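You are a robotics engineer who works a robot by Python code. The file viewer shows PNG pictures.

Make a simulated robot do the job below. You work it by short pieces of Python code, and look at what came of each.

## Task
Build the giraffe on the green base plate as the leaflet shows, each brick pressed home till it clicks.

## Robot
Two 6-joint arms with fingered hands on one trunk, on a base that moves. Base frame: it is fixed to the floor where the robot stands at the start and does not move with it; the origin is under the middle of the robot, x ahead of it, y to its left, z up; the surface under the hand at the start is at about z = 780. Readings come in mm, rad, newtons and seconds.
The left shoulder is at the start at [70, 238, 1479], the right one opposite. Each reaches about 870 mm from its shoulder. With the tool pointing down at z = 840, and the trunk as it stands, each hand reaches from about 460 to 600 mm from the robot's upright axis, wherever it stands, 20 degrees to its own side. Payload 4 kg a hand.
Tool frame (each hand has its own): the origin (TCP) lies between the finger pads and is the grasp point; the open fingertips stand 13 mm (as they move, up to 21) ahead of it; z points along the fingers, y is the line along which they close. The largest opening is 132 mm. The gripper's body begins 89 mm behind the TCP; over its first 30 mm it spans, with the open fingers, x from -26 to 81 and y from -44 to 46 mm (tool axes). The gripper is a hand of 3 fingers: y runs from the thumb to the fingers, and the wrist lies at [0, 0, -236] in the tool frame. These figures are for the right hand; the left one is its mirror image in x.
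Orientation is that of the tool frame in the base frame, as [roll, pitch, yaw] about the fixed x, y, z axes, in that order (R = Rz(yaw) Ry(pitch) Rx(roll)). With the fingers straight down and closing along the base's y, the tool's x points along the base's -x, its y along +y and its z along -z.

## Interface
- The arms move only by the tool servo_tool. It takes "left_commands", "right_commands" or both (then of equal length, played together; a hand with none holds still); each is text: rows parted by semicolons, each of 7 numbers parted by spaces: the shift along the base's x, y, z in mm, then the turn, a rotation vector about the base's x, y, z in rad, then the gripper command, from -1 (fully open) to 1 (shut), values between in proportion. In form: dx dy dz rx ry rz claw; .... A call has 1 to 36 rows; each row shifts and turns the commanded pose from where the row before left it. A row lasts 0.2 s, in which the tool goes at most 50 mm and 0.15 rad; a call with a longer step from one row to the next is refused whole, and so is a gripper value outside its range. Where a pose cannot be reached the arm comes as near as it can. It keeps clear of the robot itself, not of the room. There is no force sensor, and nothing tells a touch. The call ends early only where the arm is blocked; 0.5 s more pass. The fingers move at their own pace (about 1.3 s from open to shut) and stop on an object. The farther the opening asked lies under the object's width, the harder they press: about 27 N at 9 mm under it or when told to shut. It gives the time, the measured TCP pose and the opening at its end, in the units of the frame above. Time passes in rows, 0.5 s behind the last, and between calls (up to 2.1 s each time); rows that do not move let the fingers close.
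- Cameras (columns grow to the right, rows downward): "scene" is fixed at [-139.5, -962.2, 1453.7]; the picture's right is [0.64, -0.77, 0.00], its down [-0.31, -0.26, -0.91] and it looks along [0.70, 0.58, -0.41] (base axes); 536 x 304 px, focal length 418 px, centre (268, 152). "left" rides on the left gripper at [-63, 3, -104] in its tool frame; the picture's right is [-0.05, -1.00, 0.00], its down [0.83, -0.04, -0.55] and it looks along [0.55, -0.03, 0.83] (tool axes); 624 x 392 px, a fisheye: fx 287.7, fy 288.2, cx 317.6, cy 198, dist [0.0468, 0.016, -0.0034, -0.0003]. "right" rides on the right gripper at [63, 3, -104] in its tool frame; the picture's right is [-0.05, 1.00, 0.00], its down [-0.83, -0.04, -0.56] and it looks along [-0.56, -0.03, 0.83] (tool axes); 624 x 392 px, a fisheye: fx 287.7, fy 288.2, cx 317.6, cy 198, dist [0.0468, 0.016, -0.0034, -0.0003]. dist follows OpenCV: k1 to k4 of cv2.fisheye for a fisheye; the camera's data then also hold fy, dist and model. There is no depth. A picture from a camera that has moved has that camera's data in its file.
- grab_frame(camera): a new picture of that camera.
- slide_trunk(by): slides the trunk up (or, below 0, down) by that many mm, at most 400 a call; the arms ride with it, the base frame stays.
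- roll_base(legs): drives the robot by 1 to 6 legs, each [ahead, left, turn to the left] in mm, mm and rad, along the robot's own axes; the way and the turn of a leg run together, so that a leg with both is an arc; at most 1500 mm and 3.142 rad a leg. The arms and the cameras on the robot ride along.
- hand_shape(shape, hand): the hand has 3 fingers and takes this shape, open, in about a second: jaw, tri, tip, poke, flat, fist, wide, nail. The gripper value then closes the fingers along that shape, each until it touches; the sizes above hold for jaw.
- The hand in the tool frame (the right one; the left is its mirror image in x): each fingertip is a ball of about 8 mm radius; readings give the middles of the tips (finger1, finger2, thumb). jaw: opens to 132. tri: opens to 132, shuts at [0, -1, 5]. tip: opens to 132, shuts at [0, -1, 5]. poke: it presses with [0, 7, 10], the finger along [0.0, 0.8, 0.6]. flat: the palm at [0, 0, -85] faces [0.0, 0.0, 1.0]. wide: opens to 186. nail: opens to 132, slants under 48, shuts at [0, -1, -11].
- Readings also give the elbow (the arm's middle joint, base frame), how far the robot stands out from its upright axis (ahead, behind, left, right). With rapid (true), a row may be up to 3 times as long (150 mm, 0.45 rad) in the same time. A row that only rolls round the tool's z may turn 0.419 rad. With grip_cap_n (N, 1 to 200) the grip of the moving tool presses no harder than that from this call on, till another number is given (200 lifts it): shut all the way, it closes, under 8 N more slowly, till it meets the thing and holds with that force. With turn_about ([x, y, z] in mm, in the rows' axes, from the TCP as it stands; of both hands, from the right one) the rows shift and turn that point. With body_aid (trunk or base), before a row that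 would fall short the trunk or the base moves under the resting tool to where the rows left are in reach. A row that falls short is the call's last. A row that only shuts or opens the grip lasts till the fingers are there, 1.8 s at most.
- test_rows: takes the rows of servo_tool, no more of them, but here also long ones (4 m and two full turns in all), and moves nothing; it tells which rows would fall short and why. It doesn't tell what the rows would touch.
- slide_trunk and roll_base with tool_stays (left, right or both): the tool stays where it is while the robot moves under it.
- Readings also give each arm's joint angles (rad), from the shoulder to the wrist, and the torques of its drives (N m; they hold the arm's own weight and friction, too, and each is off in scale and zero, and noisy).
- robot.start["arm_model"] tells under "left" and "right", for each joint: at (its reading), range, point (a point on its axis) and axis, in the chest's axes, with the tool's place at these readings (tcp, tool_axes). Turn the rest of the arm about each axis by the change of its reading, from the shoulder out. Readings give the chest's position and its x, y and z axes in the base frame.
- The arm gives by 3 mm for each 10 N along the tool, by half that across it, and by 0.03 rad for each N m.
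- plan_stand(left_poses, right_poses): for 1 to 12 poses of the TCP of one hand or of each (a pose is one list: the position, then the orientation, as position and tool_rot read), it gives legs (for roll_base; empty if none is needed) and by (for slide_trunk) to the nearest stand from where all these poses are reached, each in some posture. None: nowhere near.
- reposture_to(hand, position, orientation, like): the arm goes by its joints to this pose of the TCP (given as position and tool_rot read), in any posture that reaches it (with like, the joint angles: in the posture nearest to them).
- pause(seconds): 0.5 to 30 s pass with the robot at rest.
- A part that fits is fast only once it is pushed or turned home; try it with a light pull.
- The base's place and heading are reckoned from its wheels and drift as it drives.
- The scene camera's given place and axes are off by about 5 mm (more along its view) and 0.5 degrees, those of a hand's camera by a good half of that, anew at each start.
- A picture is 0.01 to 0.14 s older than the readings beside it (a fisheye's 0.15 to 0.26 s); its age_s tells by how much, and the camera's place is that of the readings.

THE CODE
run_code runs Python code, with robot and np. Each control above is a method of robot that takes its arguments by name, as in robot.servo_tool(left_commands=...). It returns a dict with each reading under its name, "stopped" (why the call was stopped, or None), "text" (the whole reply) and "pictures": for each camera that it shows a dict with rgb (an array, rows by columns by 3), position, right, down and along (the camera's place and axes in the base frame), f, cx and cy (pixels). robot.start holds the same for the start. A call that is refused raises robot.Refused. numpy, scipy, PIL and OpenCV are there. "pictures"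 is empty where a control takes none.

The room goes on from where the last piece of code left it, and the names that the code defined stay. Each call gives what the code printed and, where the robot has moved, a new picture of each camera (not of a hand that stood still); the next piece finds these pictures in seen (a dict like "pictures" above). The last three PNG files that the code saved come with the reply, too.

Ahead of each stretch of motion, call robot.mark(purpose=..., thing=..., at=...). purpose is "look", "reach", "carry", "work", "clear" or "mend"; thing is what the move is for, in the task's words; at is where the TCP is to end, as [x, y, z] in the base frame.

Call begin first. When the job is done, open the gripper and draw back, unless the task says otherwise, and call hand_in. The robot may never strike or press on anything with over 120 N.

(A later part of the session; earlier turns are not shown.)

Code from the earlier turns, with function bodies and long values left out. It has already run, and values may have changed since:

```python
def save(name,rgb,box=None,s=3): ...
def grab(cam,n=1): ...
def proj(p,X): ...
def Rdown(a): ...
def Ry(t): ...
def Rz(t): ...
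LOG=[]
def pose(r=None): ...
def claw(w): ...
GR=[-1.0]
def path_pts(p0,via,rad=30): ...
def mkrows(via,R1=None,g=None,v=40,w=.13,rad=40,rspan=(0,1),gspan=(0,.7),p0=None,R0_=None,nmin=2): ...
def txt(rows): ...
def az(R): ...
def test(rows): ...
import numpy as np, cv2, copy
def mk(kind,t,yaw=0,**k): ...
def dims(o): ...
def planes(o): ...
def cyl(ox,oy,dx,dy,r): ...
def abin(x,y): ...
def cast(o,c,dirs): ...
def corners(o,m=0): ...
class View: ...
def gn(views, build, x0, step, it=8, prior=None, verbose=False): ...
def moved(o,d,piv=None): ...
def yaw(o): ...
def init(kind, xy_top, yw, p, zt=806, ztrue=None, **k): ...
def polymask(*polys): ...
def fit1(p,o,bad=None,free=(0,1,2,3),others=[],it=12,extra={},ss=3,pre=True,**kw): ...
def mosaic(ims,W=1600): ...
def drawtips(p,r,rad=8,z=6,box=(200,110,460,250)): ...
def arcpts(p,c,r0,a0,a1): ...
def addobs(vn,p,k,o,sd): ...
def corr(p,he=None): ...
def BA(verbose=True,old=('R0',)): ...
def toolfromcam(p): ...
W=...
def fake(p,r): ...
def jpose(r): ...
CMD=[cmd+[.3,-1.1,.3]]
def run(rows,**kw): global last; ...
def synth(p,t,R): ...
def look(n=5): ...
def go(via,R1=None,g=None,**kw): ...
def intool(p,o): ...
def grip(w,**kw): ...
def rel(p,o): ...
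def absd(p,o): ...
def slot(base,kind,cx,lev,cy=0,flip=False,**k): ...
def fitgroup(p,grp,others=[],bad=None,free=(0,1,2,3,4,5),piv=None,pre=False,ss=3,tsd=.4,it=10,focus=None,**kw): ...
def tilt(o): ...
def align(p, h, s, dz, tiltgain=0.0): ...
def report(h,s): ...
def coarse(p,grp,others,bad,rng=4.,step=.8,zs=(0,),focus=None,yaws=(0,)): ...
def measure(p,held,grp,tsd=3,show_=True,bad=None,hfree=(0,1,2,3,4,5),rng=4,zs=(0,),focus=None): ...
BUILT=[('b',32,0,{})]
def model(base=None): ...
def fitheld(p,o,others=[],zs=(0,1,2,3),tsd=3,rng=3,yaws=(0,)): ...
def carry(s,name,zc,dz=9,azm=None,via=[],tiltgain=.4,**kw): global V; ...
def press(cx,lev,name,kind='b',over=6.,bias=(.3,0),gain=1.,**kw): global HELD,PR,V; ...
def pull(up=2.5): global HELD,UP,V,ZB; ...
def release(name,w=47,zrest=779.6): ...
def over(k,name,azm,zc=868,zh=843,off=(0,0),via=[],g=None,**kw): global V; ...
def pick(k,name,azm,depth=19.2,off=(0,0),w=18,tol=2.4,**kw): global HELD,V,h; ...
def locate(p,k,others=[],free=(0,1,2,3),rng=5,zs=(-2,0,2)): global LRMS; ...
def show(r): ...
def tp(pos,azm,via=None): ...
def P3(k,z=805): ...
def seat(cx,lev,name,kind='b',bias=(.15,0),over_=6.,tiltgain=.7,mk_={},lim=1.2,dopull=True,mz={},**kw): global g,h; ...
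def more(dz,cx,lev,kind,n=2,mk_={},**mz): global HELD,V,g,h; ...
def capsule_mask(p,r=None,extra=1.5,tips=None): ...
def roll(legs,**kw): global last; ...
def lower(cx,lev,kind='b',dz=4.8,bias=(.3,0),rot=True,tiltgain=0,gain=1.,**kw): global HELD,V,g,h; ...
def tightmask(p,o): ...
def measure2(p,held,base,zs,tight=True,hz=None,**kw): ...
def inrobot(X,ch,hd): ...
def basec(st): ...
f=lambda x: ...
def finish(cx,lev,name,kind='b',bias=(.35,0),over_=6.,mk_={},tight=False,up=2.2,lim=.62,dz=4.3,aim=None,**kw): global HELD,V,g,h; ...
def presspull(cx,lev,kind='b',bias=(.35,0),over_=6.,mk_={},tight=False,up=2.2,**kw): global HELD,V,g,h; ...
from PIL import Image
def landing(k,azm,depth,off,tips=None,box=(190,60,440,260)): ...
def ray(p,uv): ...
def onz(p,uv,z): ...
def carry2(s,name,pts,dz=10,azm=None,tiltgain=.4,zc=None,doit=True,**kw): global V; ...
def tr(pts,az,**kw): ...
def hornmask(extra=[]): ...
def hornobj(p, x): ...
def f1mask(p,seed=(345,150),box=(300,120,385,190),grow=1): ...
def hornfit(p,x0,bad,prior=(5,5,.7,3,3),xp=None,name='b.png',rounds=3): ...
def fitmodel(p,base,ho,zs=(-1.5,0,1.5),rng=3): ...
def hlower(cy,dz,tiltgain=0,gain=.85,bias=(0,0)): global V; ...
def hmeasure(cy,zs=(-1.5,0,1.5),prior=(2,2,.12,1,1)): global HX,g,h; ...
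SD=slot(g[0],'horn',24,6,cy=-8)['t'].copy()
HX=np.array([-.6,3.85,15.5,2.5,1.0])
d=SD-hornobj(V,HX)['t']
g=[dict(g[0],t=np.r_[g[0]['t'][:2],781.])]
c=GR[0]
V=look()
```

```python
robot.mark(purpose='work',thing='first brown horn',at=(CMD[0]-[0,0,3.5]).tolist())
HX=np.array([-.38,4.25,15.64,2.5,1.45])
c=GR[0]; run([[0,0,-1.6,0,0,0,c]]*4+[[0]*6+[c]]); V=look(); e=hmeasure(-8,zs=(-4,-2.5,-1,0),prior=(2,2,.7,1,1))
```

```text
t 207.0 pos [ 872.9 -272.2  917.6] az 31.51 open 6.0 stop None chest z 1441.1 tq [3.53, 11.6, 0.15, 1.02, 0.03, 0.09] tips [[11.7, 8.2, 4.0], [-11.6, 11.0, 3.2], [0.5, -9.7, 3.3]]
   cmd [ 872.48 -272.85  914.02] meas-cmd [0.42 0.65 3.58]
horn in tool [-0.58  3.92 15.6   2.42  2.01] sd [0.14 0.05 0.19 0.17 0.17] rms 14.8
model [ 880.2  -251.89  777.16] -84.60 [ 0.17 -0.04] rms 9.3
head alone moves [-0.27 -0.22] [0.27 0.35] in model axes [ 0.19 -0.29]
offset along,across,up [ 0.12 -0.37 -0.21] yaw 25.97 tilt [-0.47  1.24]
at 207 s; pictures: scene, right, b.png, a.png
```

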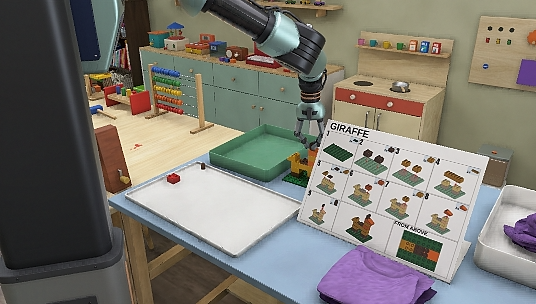

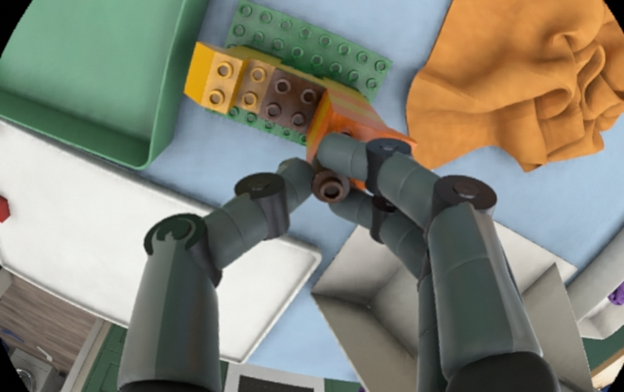

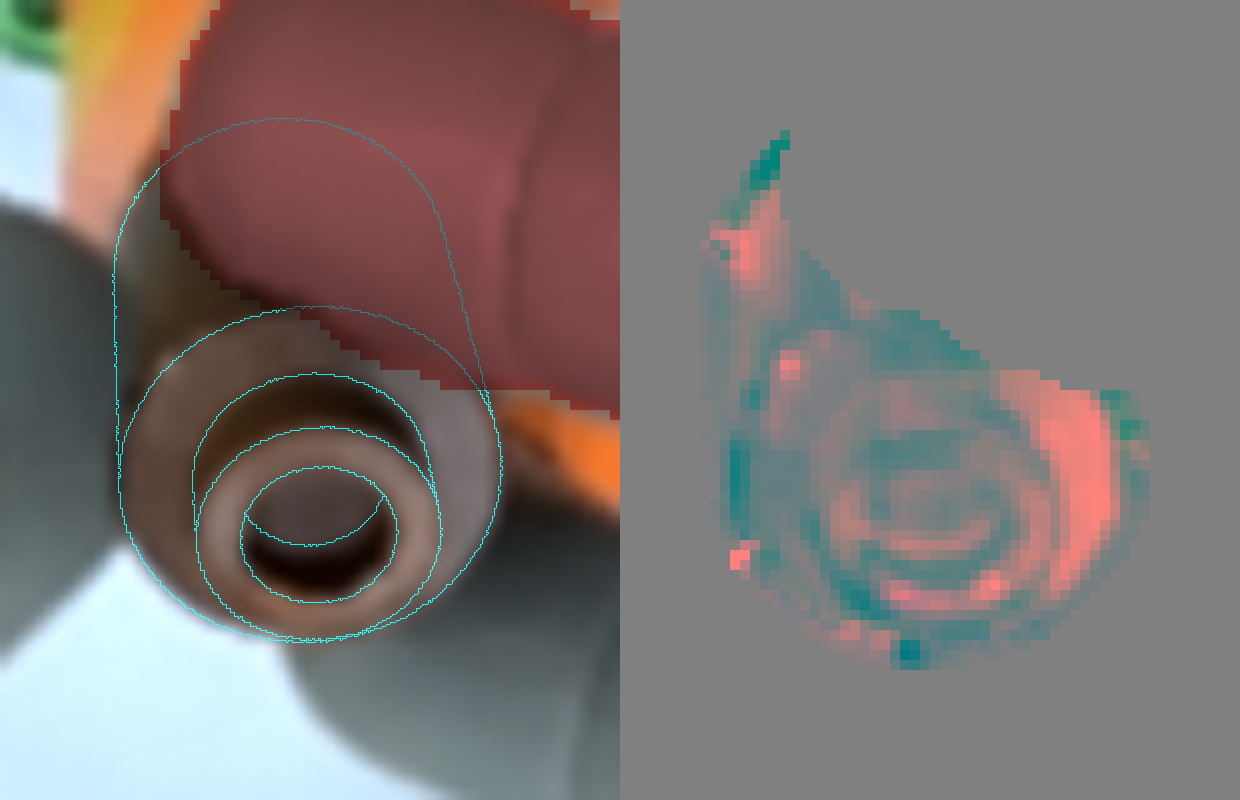

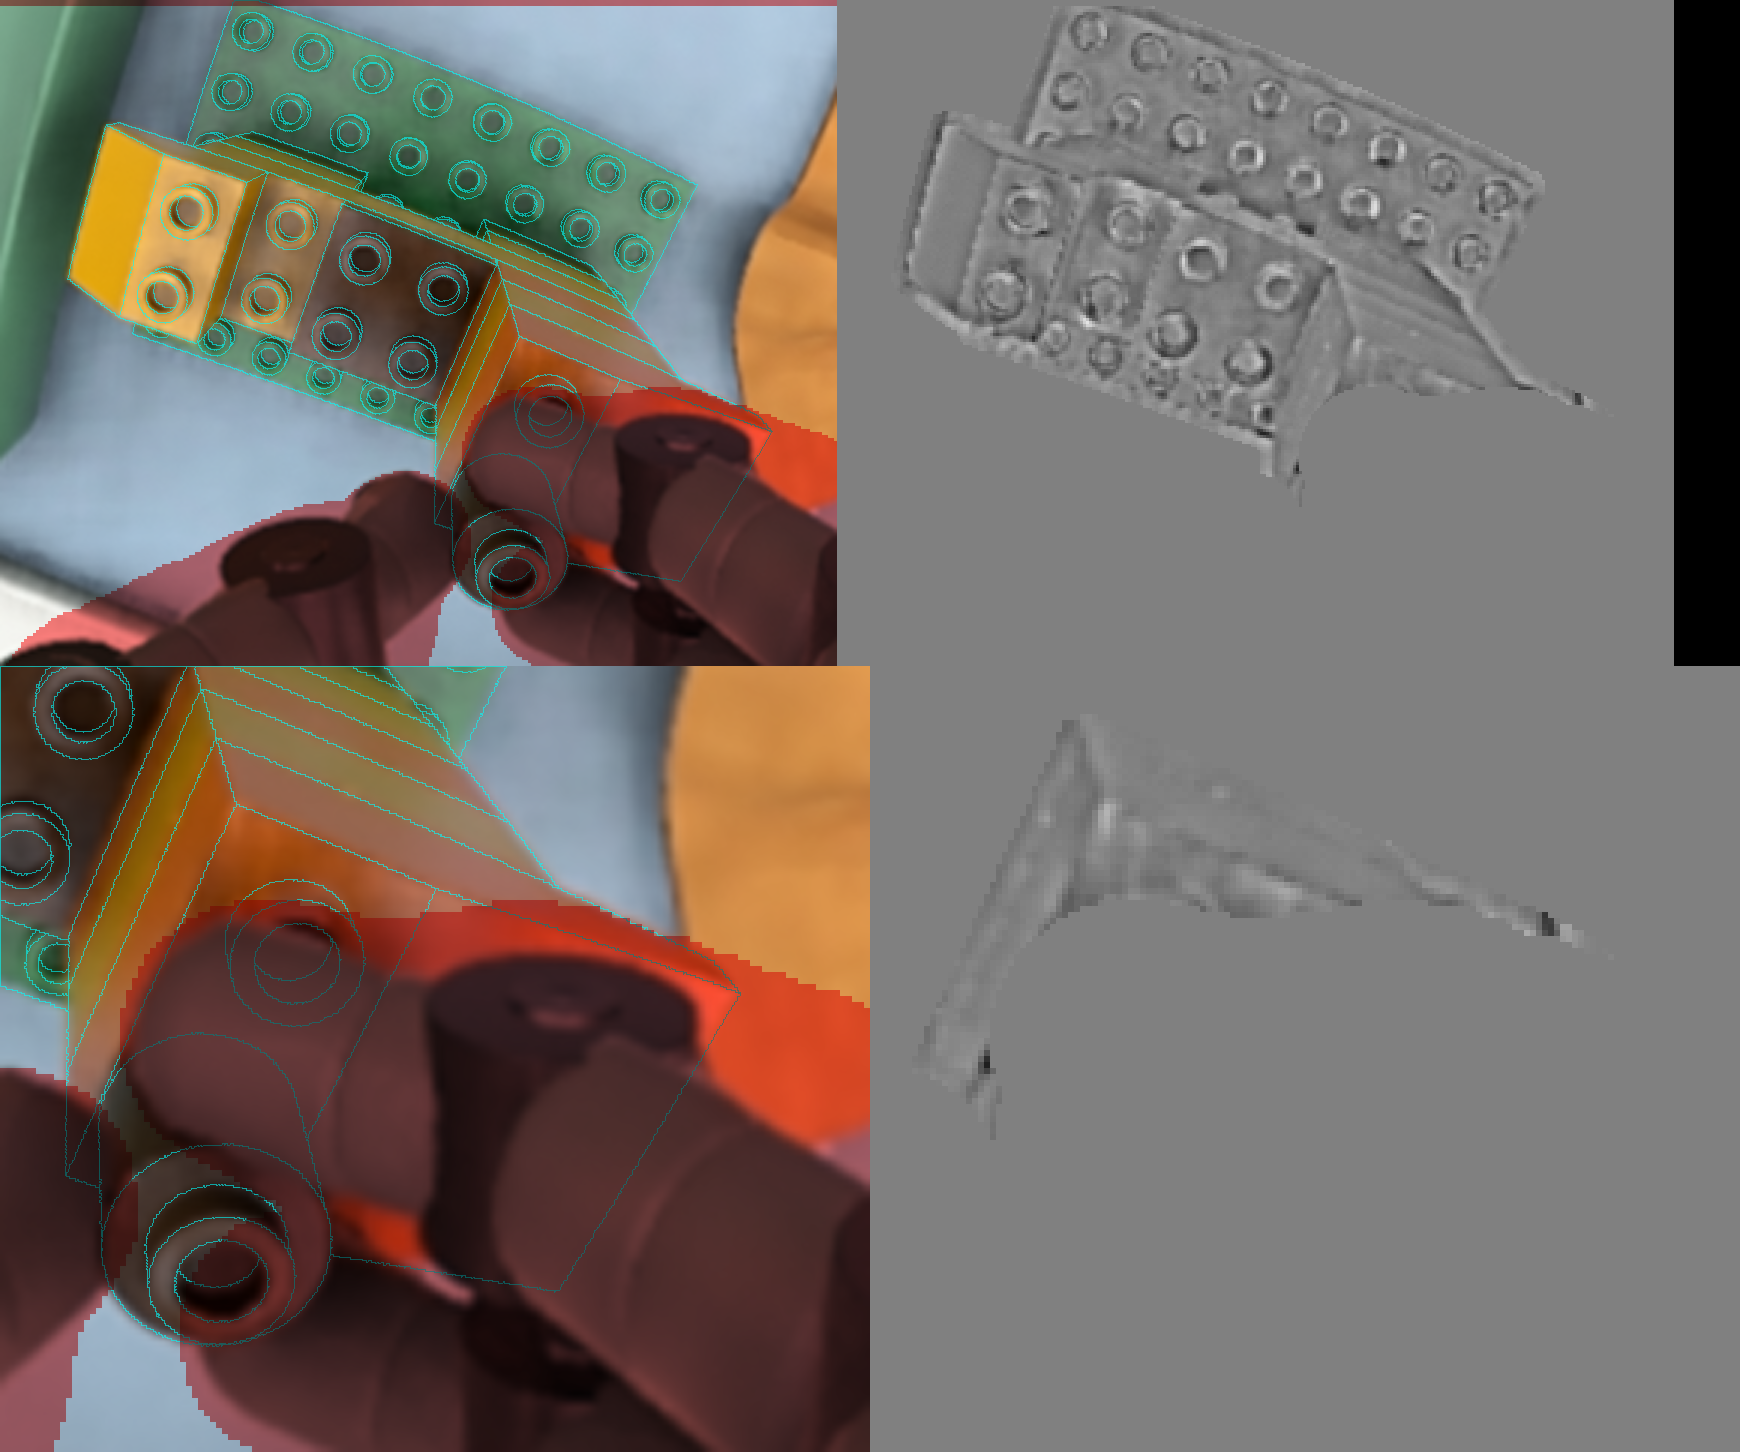

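```python
c=GR[0]; give=781.2-g[0]['t'][2]; tot=give+2.0; print(tot)
run([[0,0,tot/3,0,0,0,c]]*3+[[0]*6+[c]]); V=look(); g=[dict(g[0],t=np.r_[g[0]['t'][:2],782.])]; e=hmeasure(-8,zs=(-1.5,0,1.5),prior=(2,2,.7,1,1))
```

```text
6.040459897240794
t 208.0 pos [ 873.2 -272.4  919.1] az 31.23 open 5.6 stop None chest z 1441.2 tq [5.82, 15.0, 0.11, 2.36, -0.11, -0.08] tips [[11.7, 8.2, 4.0], [-11.6, 11.0, 3.2], [0.5, -9.7, 3.3]]
   cmd [ 872.48 -272.85  920.06] meas-cmd [ 0.72  0.45 -0.96]
horn in tool [-0.01  4.04 15.46  1.72  1.89] sd [0.14 0.05 0.2  0.16 0.16] rms 14.9
model [ 879.63 -252.16  782.53] -85.49 [0.51 0.04] rms 8.9
head alone moves [-0.08 -0.27] [0.31 0.36] in model axes [ 0.27 -0.1 ]
offset along,across,up [-0.04  0.35  0.53] yaw 26.73 tilt [-0.17  0.43]
at 208 s; pictures: scene, b.png, a.png
```

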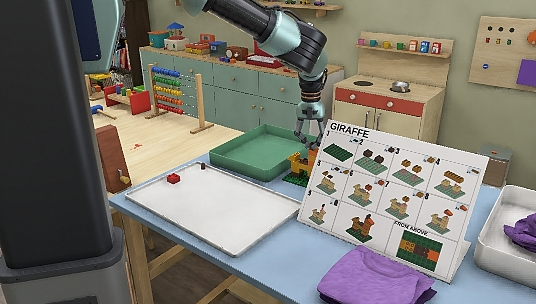

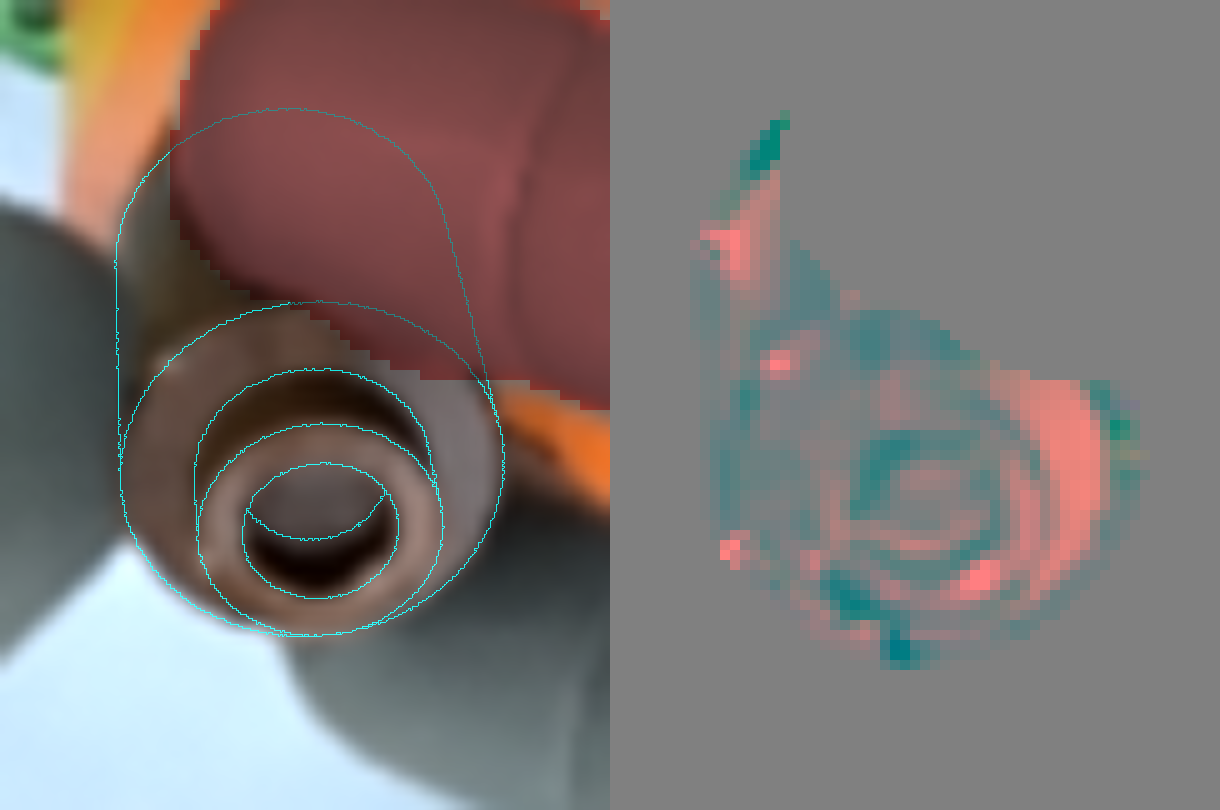

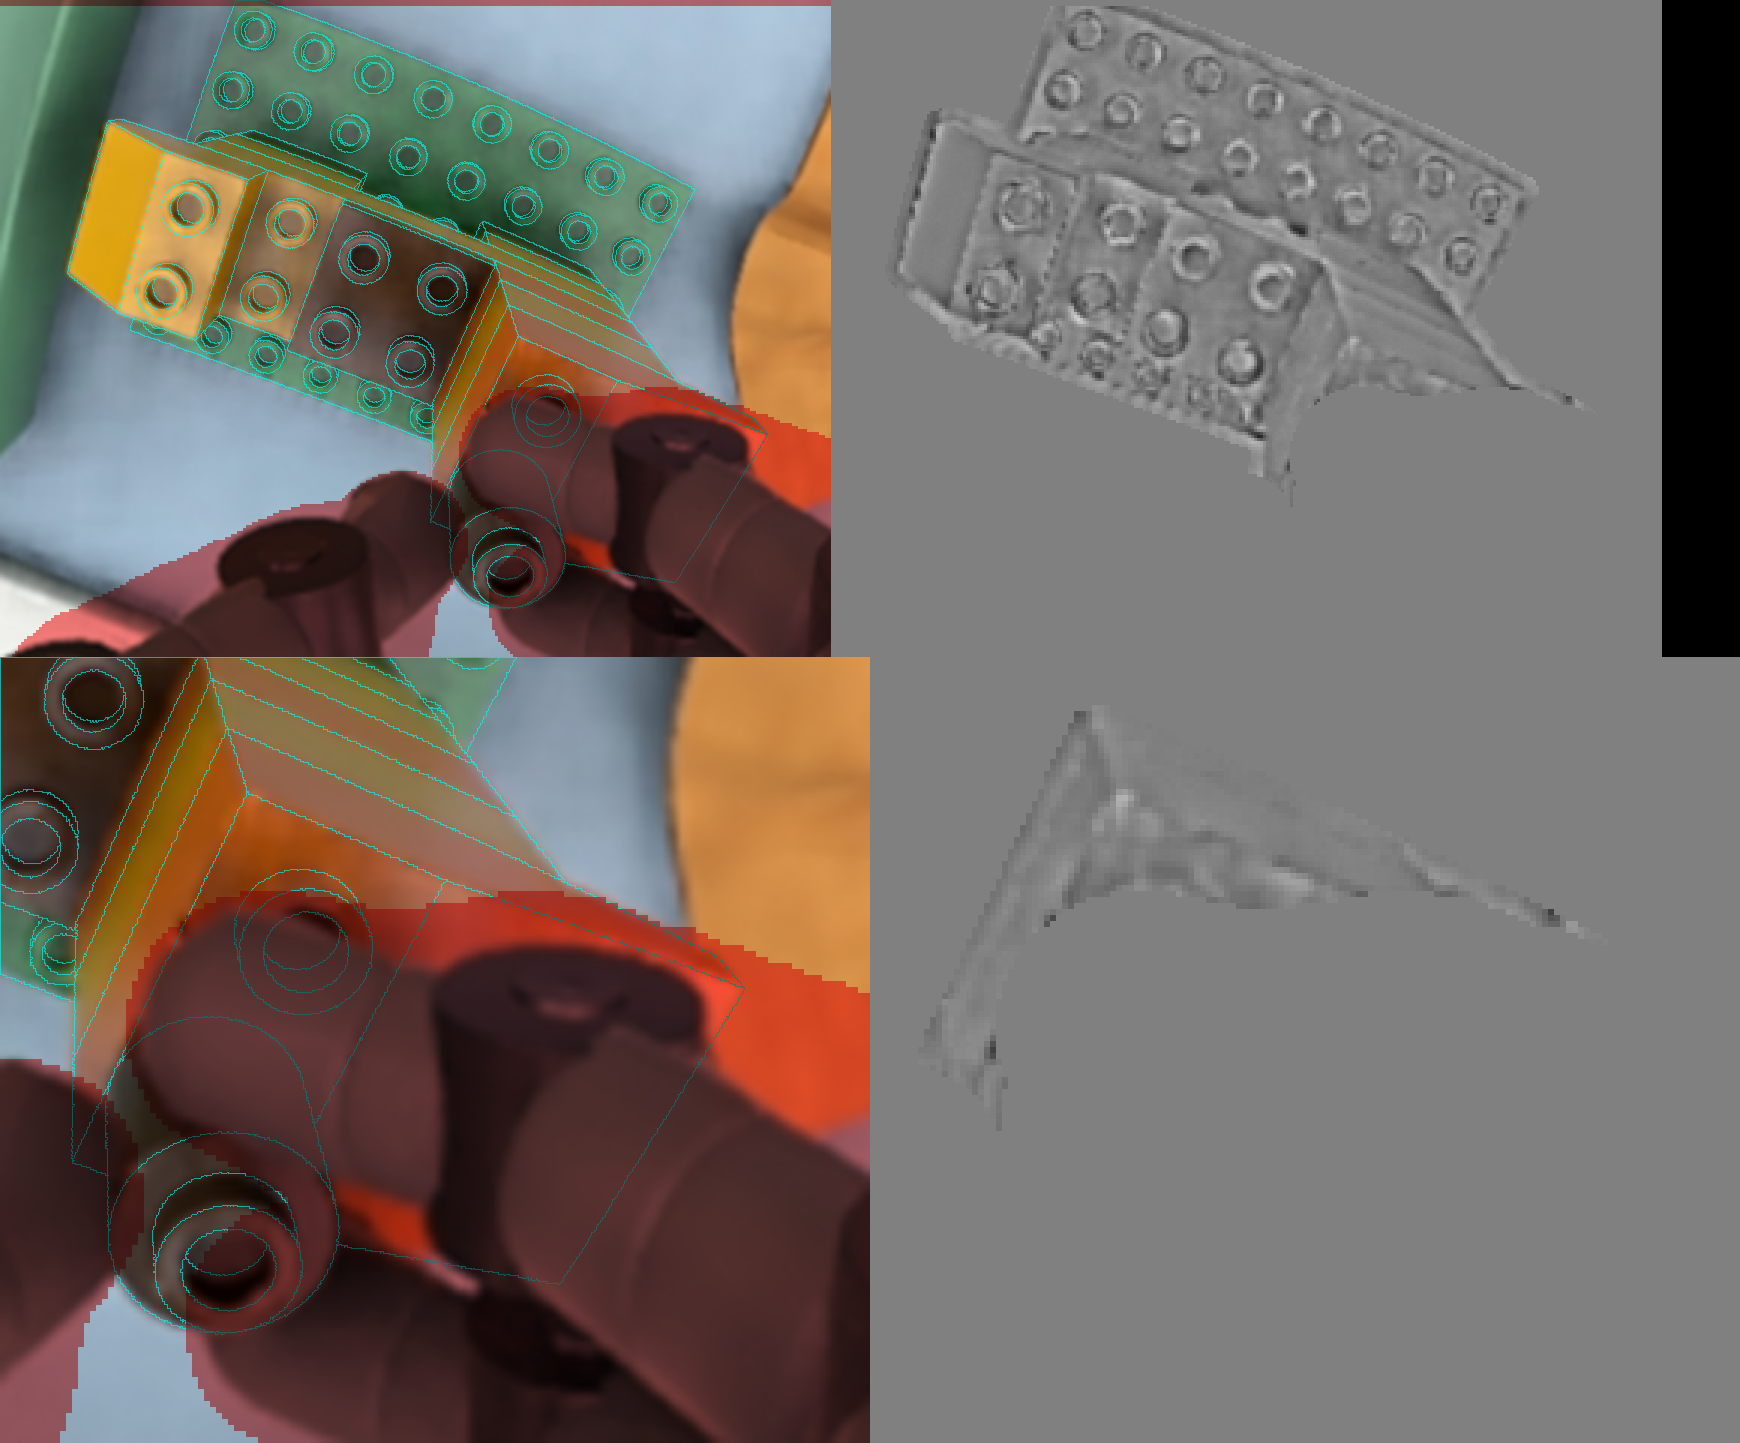

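```python
c=GR[0]; run([[0,0,.8,0,0,0,c]]*2+[[0]*6+[c]]); V=look(); e=hmeasure(-8,zs=(0,1.5),prior=(2,2,.3,1,1))
```

```text
t 208.8 pos [ 872.  -271.4  921.2] az 31.34 open 5.6 stop None chest z 1441.2 tq [5.54, 15.45, 0.17, 2.38, 0.01, -0.07] tips [[11.7, 8.2, 4.0], [-11.6, 11.0, 3.2], [0.5, -9.7, 3.3]]
   cmd [ 872.48 -272.85  921.66] meas-cmd [-0.48  1.45 -0.46]
horn in tool [ 0.08  4.02 15.49  1.86  1.9 ] sd [0.12 0.05 0.16 0.19 0.17] rms 15.5
model [ 878.55 -254.02  783.61] -85.36 [0.91 0.82] rms 9.1
head alone moves [ 0.01 -0.07] [0.36 0.38] in model axes [0.07 0.  ]
offset along,across,up [-0.27  0.59  0.67] yaw 26.63 tilt [0.51 0.12]
at 209 s; pictures: scene, b.png, a.png
```

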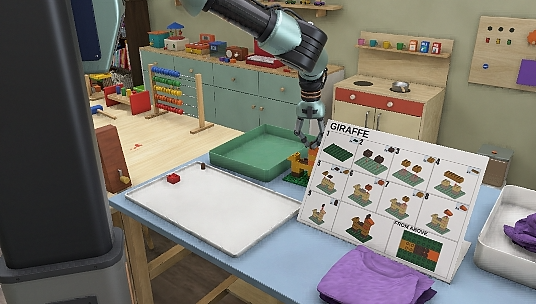

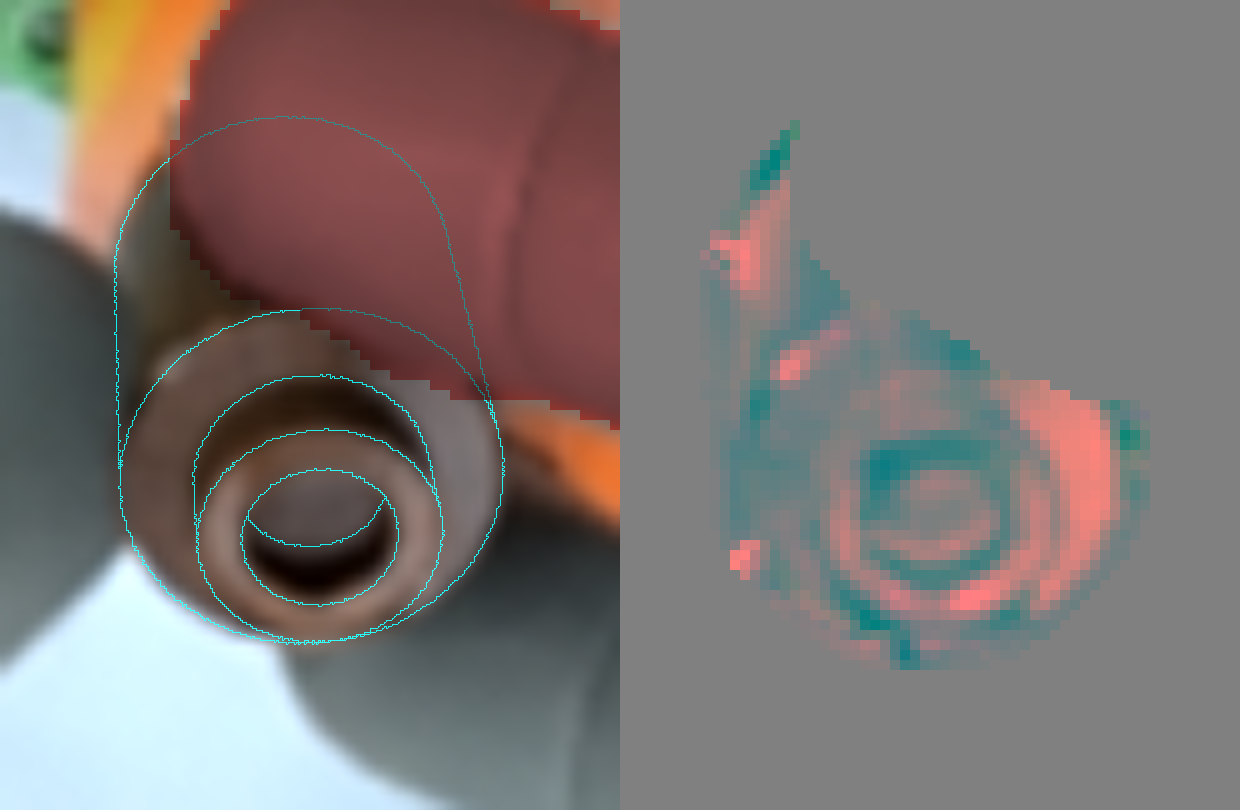

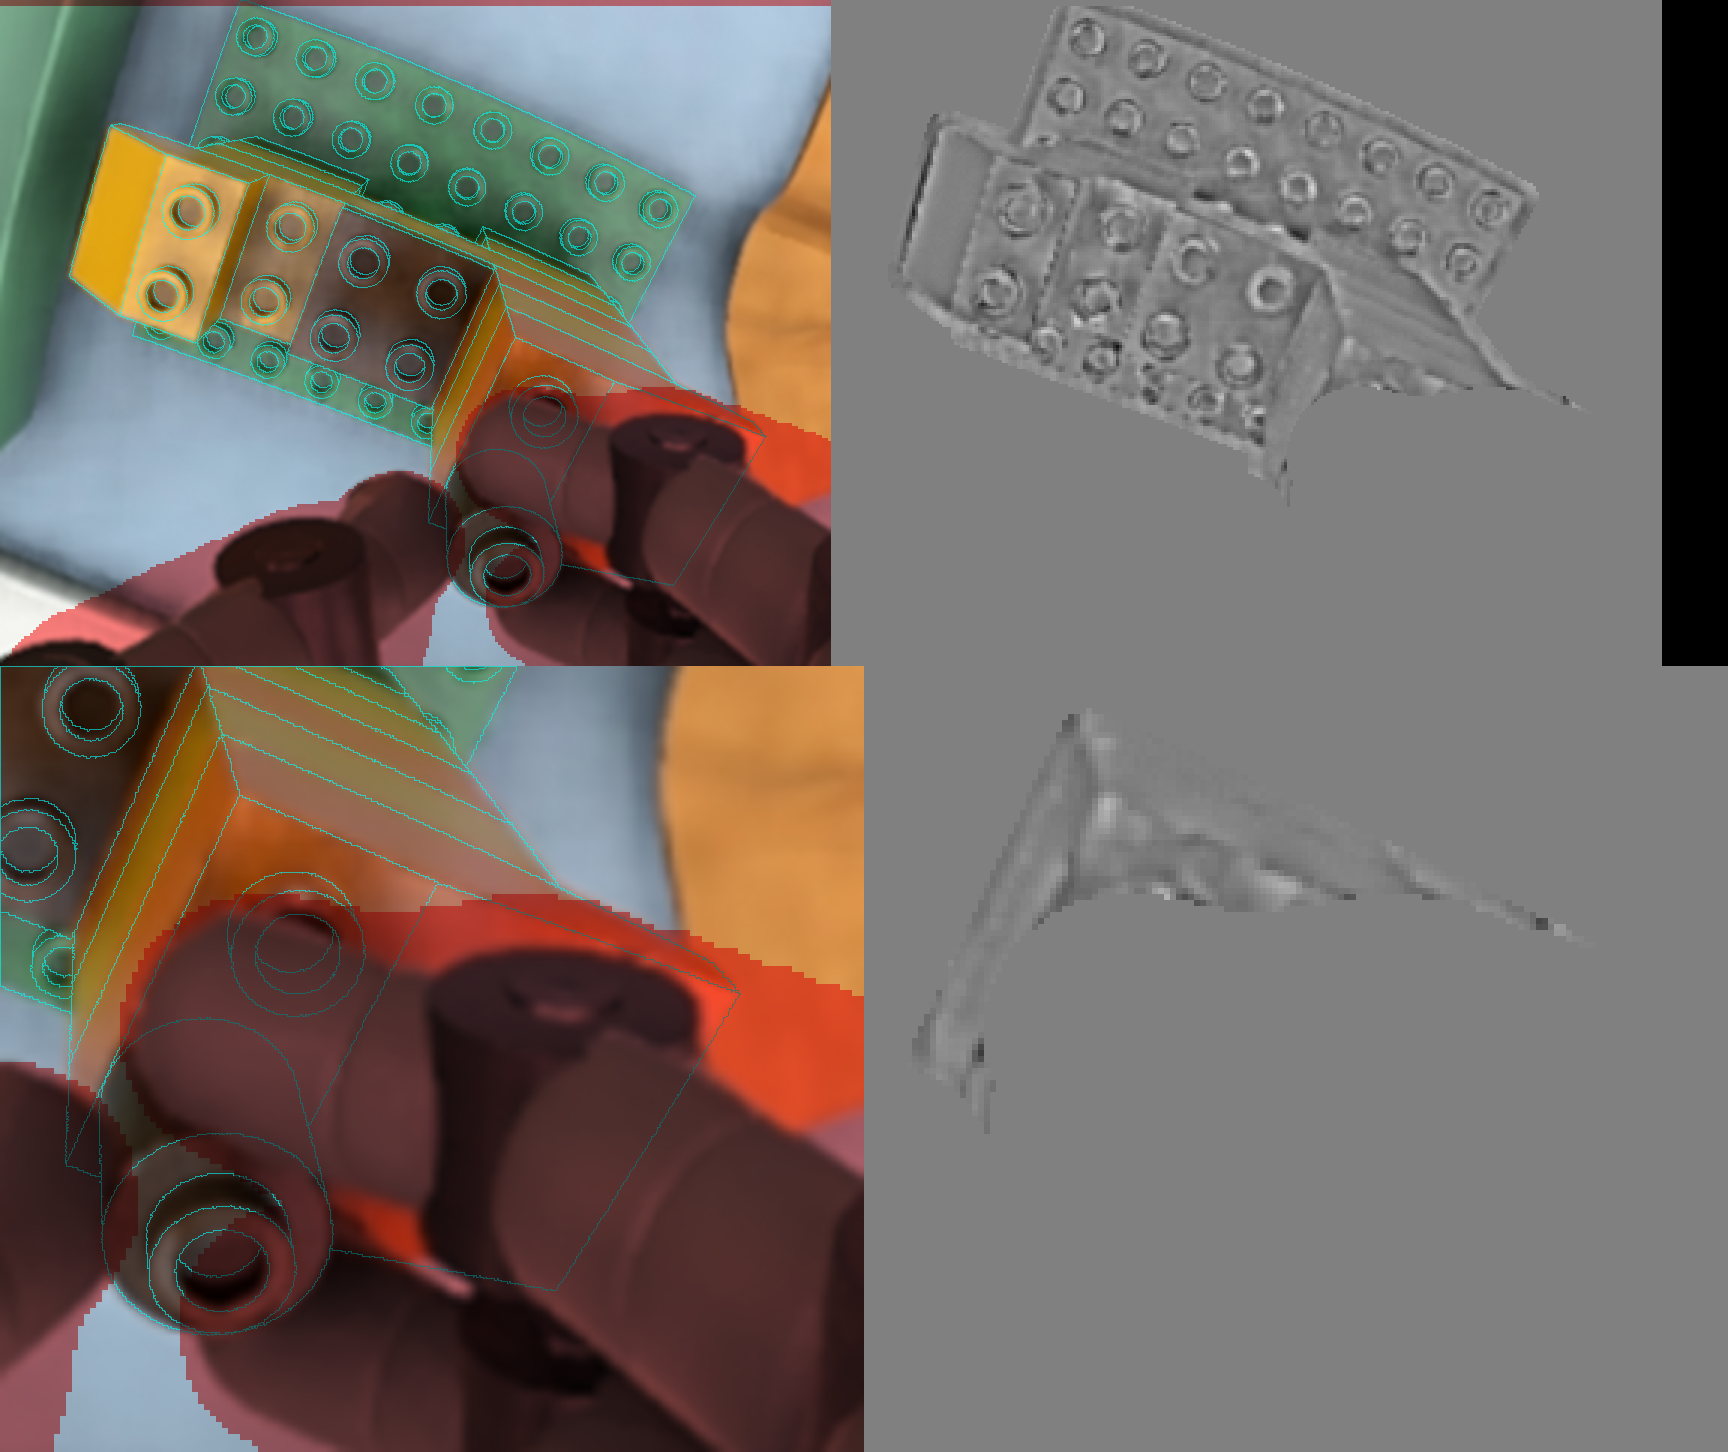

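```python
c=GR[0]; robot.mark(purpose='clear',thing='first brown horn',at=(CMD[0]-[0,0,4.2]).tolist())
run([[0,0,-2.4,0,0,0,c],[0,0,-1.8,0,0,0,c],[0,0,0,0,0,0,claw(26)]])
BUILT.append(('horn',24,6,dict(cy=-8))); Vrel=look()
p=CMD[0]; R1=Rdown(-22); tgt=np.r_[(W['h2']['t']-R1@[-.7,2.2,0])[:2],838]
rows=go([[p[0],p[1],958],[800,-190,948],[tgt[0]+4,tgt[1]-22,866],tgt],R1,claw(24),rad=24,rspan=(.15,.9),gspan=(.3,.8))
r=robot.test_rows(right_commands=txt(rows))['text']; print(r[:100]); print((CMD[0]+np.cumsum(np.array(rows)[:,:3],0))[:6])
if r.startswith('every row is in reach'):
    robot.mark(purpose='reach',thing='second brown horn',at=tgt.tolist()); run(rows); V=look()
    o=locate(V,'h2',free=(0,1,2),rng=7)
```

```text
t 210.7 pos [ 871.7 -271.8  918.2] az 31.34 open 32.8 stop None chest z 1441.2 tq [3.6, 14.43, 0.11, 1.91, -0.09, -0.04] tips [[12.1, 23.9, 5.4], [-11.8, 28.8, 5.4], [-0.2, -22.0, 4.1]]
   cmd [ 872.48 -272.85  917.46] meas-cmd [-0.78  1.05  0.74]
every row is in reach
right fingertips at the last pose, as now bent (base frame): [[710.0, 42.0, 83
[[ 872.48 -272.85  924.1 ]
 [ 872.18 -272.51  940.04]
 [ 861.08 -259.82  955.88]
 [ 838.34 -233.83  953.29]
 [ 812.69 -204.37  949.68]
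 [ 793.12 -171.59  941.58]]
t 214.9 pos [707.8  68.  837.9] az -21.89 open 24.1 stop None chest z 1441.5 tq [13.03, 3.12, 0.16, 6.01, 0.06, 0.03] tips [[11.6, 19.7, 4.6], [-11.6, 20.0, 5.7], [0.6, -20.8, 3.5]]
   cmd [707.24  67.82 838.  ] meas-cmd [ 0.56  0.18 -0.1 ]
h2 [706.62  65.58 786.82] -0.55 moved [ 0.85 -0.47  0.82] sd [0.23 0.12 0.58] rms 7.4 in tool (array([ 0.15,  2.08, 51.19]), np.float64(21.41), array([0.12, 0.26]))
at 215 s; pictures: scene, right, c.png
```

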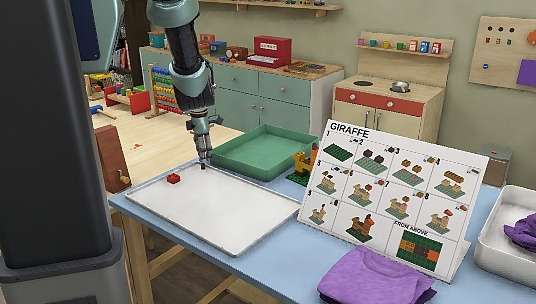

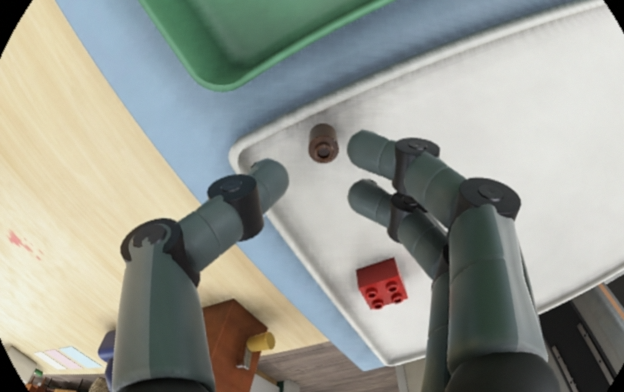

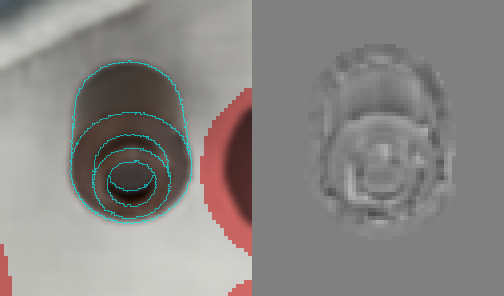

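```python
landing('h2',-22,18.5,(-.7,2.2),box=(220,60,420,220))
save('e.png',Vrel['rgb'],(240,90,420,240),5)
s_=grab('scene',4); save('f.png',s_['rgb'],(270,125,340,195),12)
```

```text
at 215 s; pictures: d.png, e.png, f.png
```

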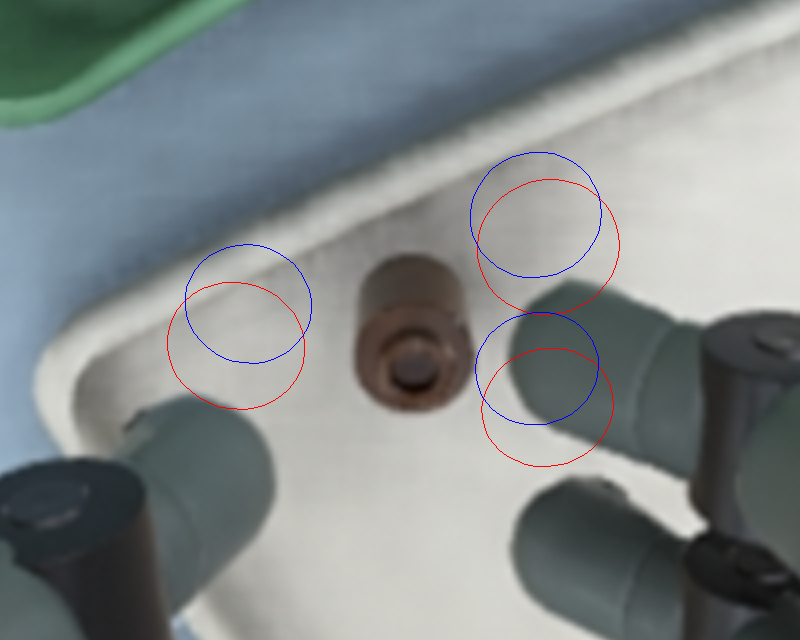

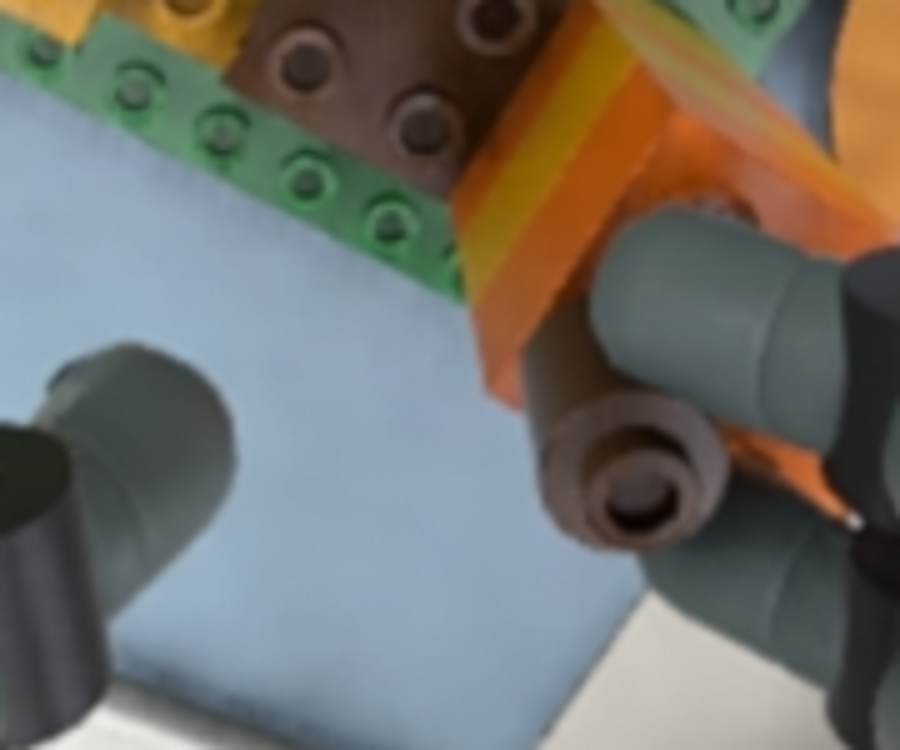

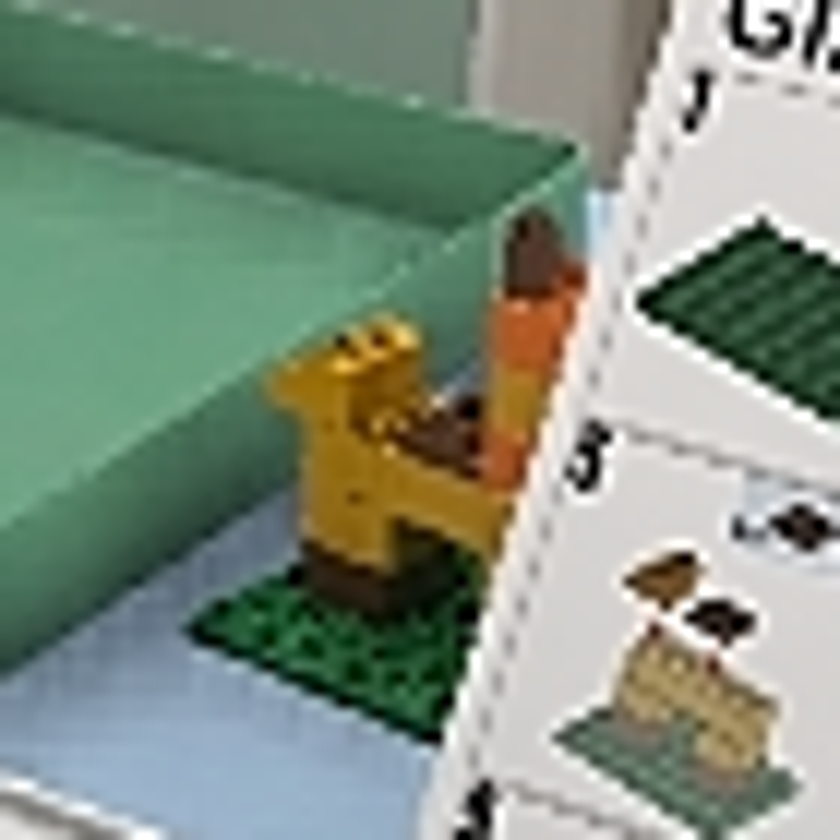

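```python
save('e.png',Vrel['rgb'],None,2)
sc=grab('scene',6)
old=LOG[-3][1]
def ov(p,objs,box,s,name):
    im=cv2.resize(np.asarray(p['rgb'],np.float32)[box[1]:box[3],box[0]:box[2]],None,fx=s,fy=s,interpolation=cv2.INTER_CUBIC).clip(0,255).astype(np.uint8)
    for o in objs:
        c=corners(o); uv=(proj(p,c)-box[:2]+.5)*s
        for q in uv: cv2.circle(im,tuple(np.int32(q)),2,(0,255,255),-1)
    Image.fromarray(im).save(name)
ov(sc,model(dict(g[0],t=np.array([880.,-252,781]),R=Rz(np.radians(-85)))),np.array([270,125,340,195]),12,'f.png')
print(Vrel['t'])
gg=[dict(g[0],t=g[0]['t']+[7,-10,-3])]
bad=capsule_mask(Vrel,Vrel['r'],extra=2); grp=model(gg[0])
best=None
for dy in (-6,-3,0,3,6):
    g1,d=coarse(Vrel,grp,[],bad,rng=12,zs=(0,),yaws=(dy,)); g1,v2,x,sd=fitgroup(Vrel,g1,[],bad,tsd=5,it=20,pre=True)
    print(dy,g1[0]['t'],'%.1f'%yaw(g1[0]),tilt(g1[0]),'%.1f'%v2.rms)
    if best is None or v2.rms<best[0]: best=(v2.rms,g1,v2)
save('a.png',best[2].overlay(best[1],3),None,1)
```

```text
[ 872.48 -272.85  917.46]
-6 [ 891.03 -265.46  779.92] -91.8 [ 0.13 -0.03] 8.8
-3 [ 891.02 -265.47  779.91] -91.8 [ 0.13 -0.02] 8.8
0 [ 890.86 -265.49  779.83] -91.8 [ 0.23 -0.01] 9.0
3 [ 891.02 -265.46  779.86] -91.8 [ 0.12 -0.03] 8.8
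6 [ 882.48 -266.44  780.06] -82.3 [1.98 0.94] 14.6
at 215 s; pictures: e.png, f.png, a.png
```

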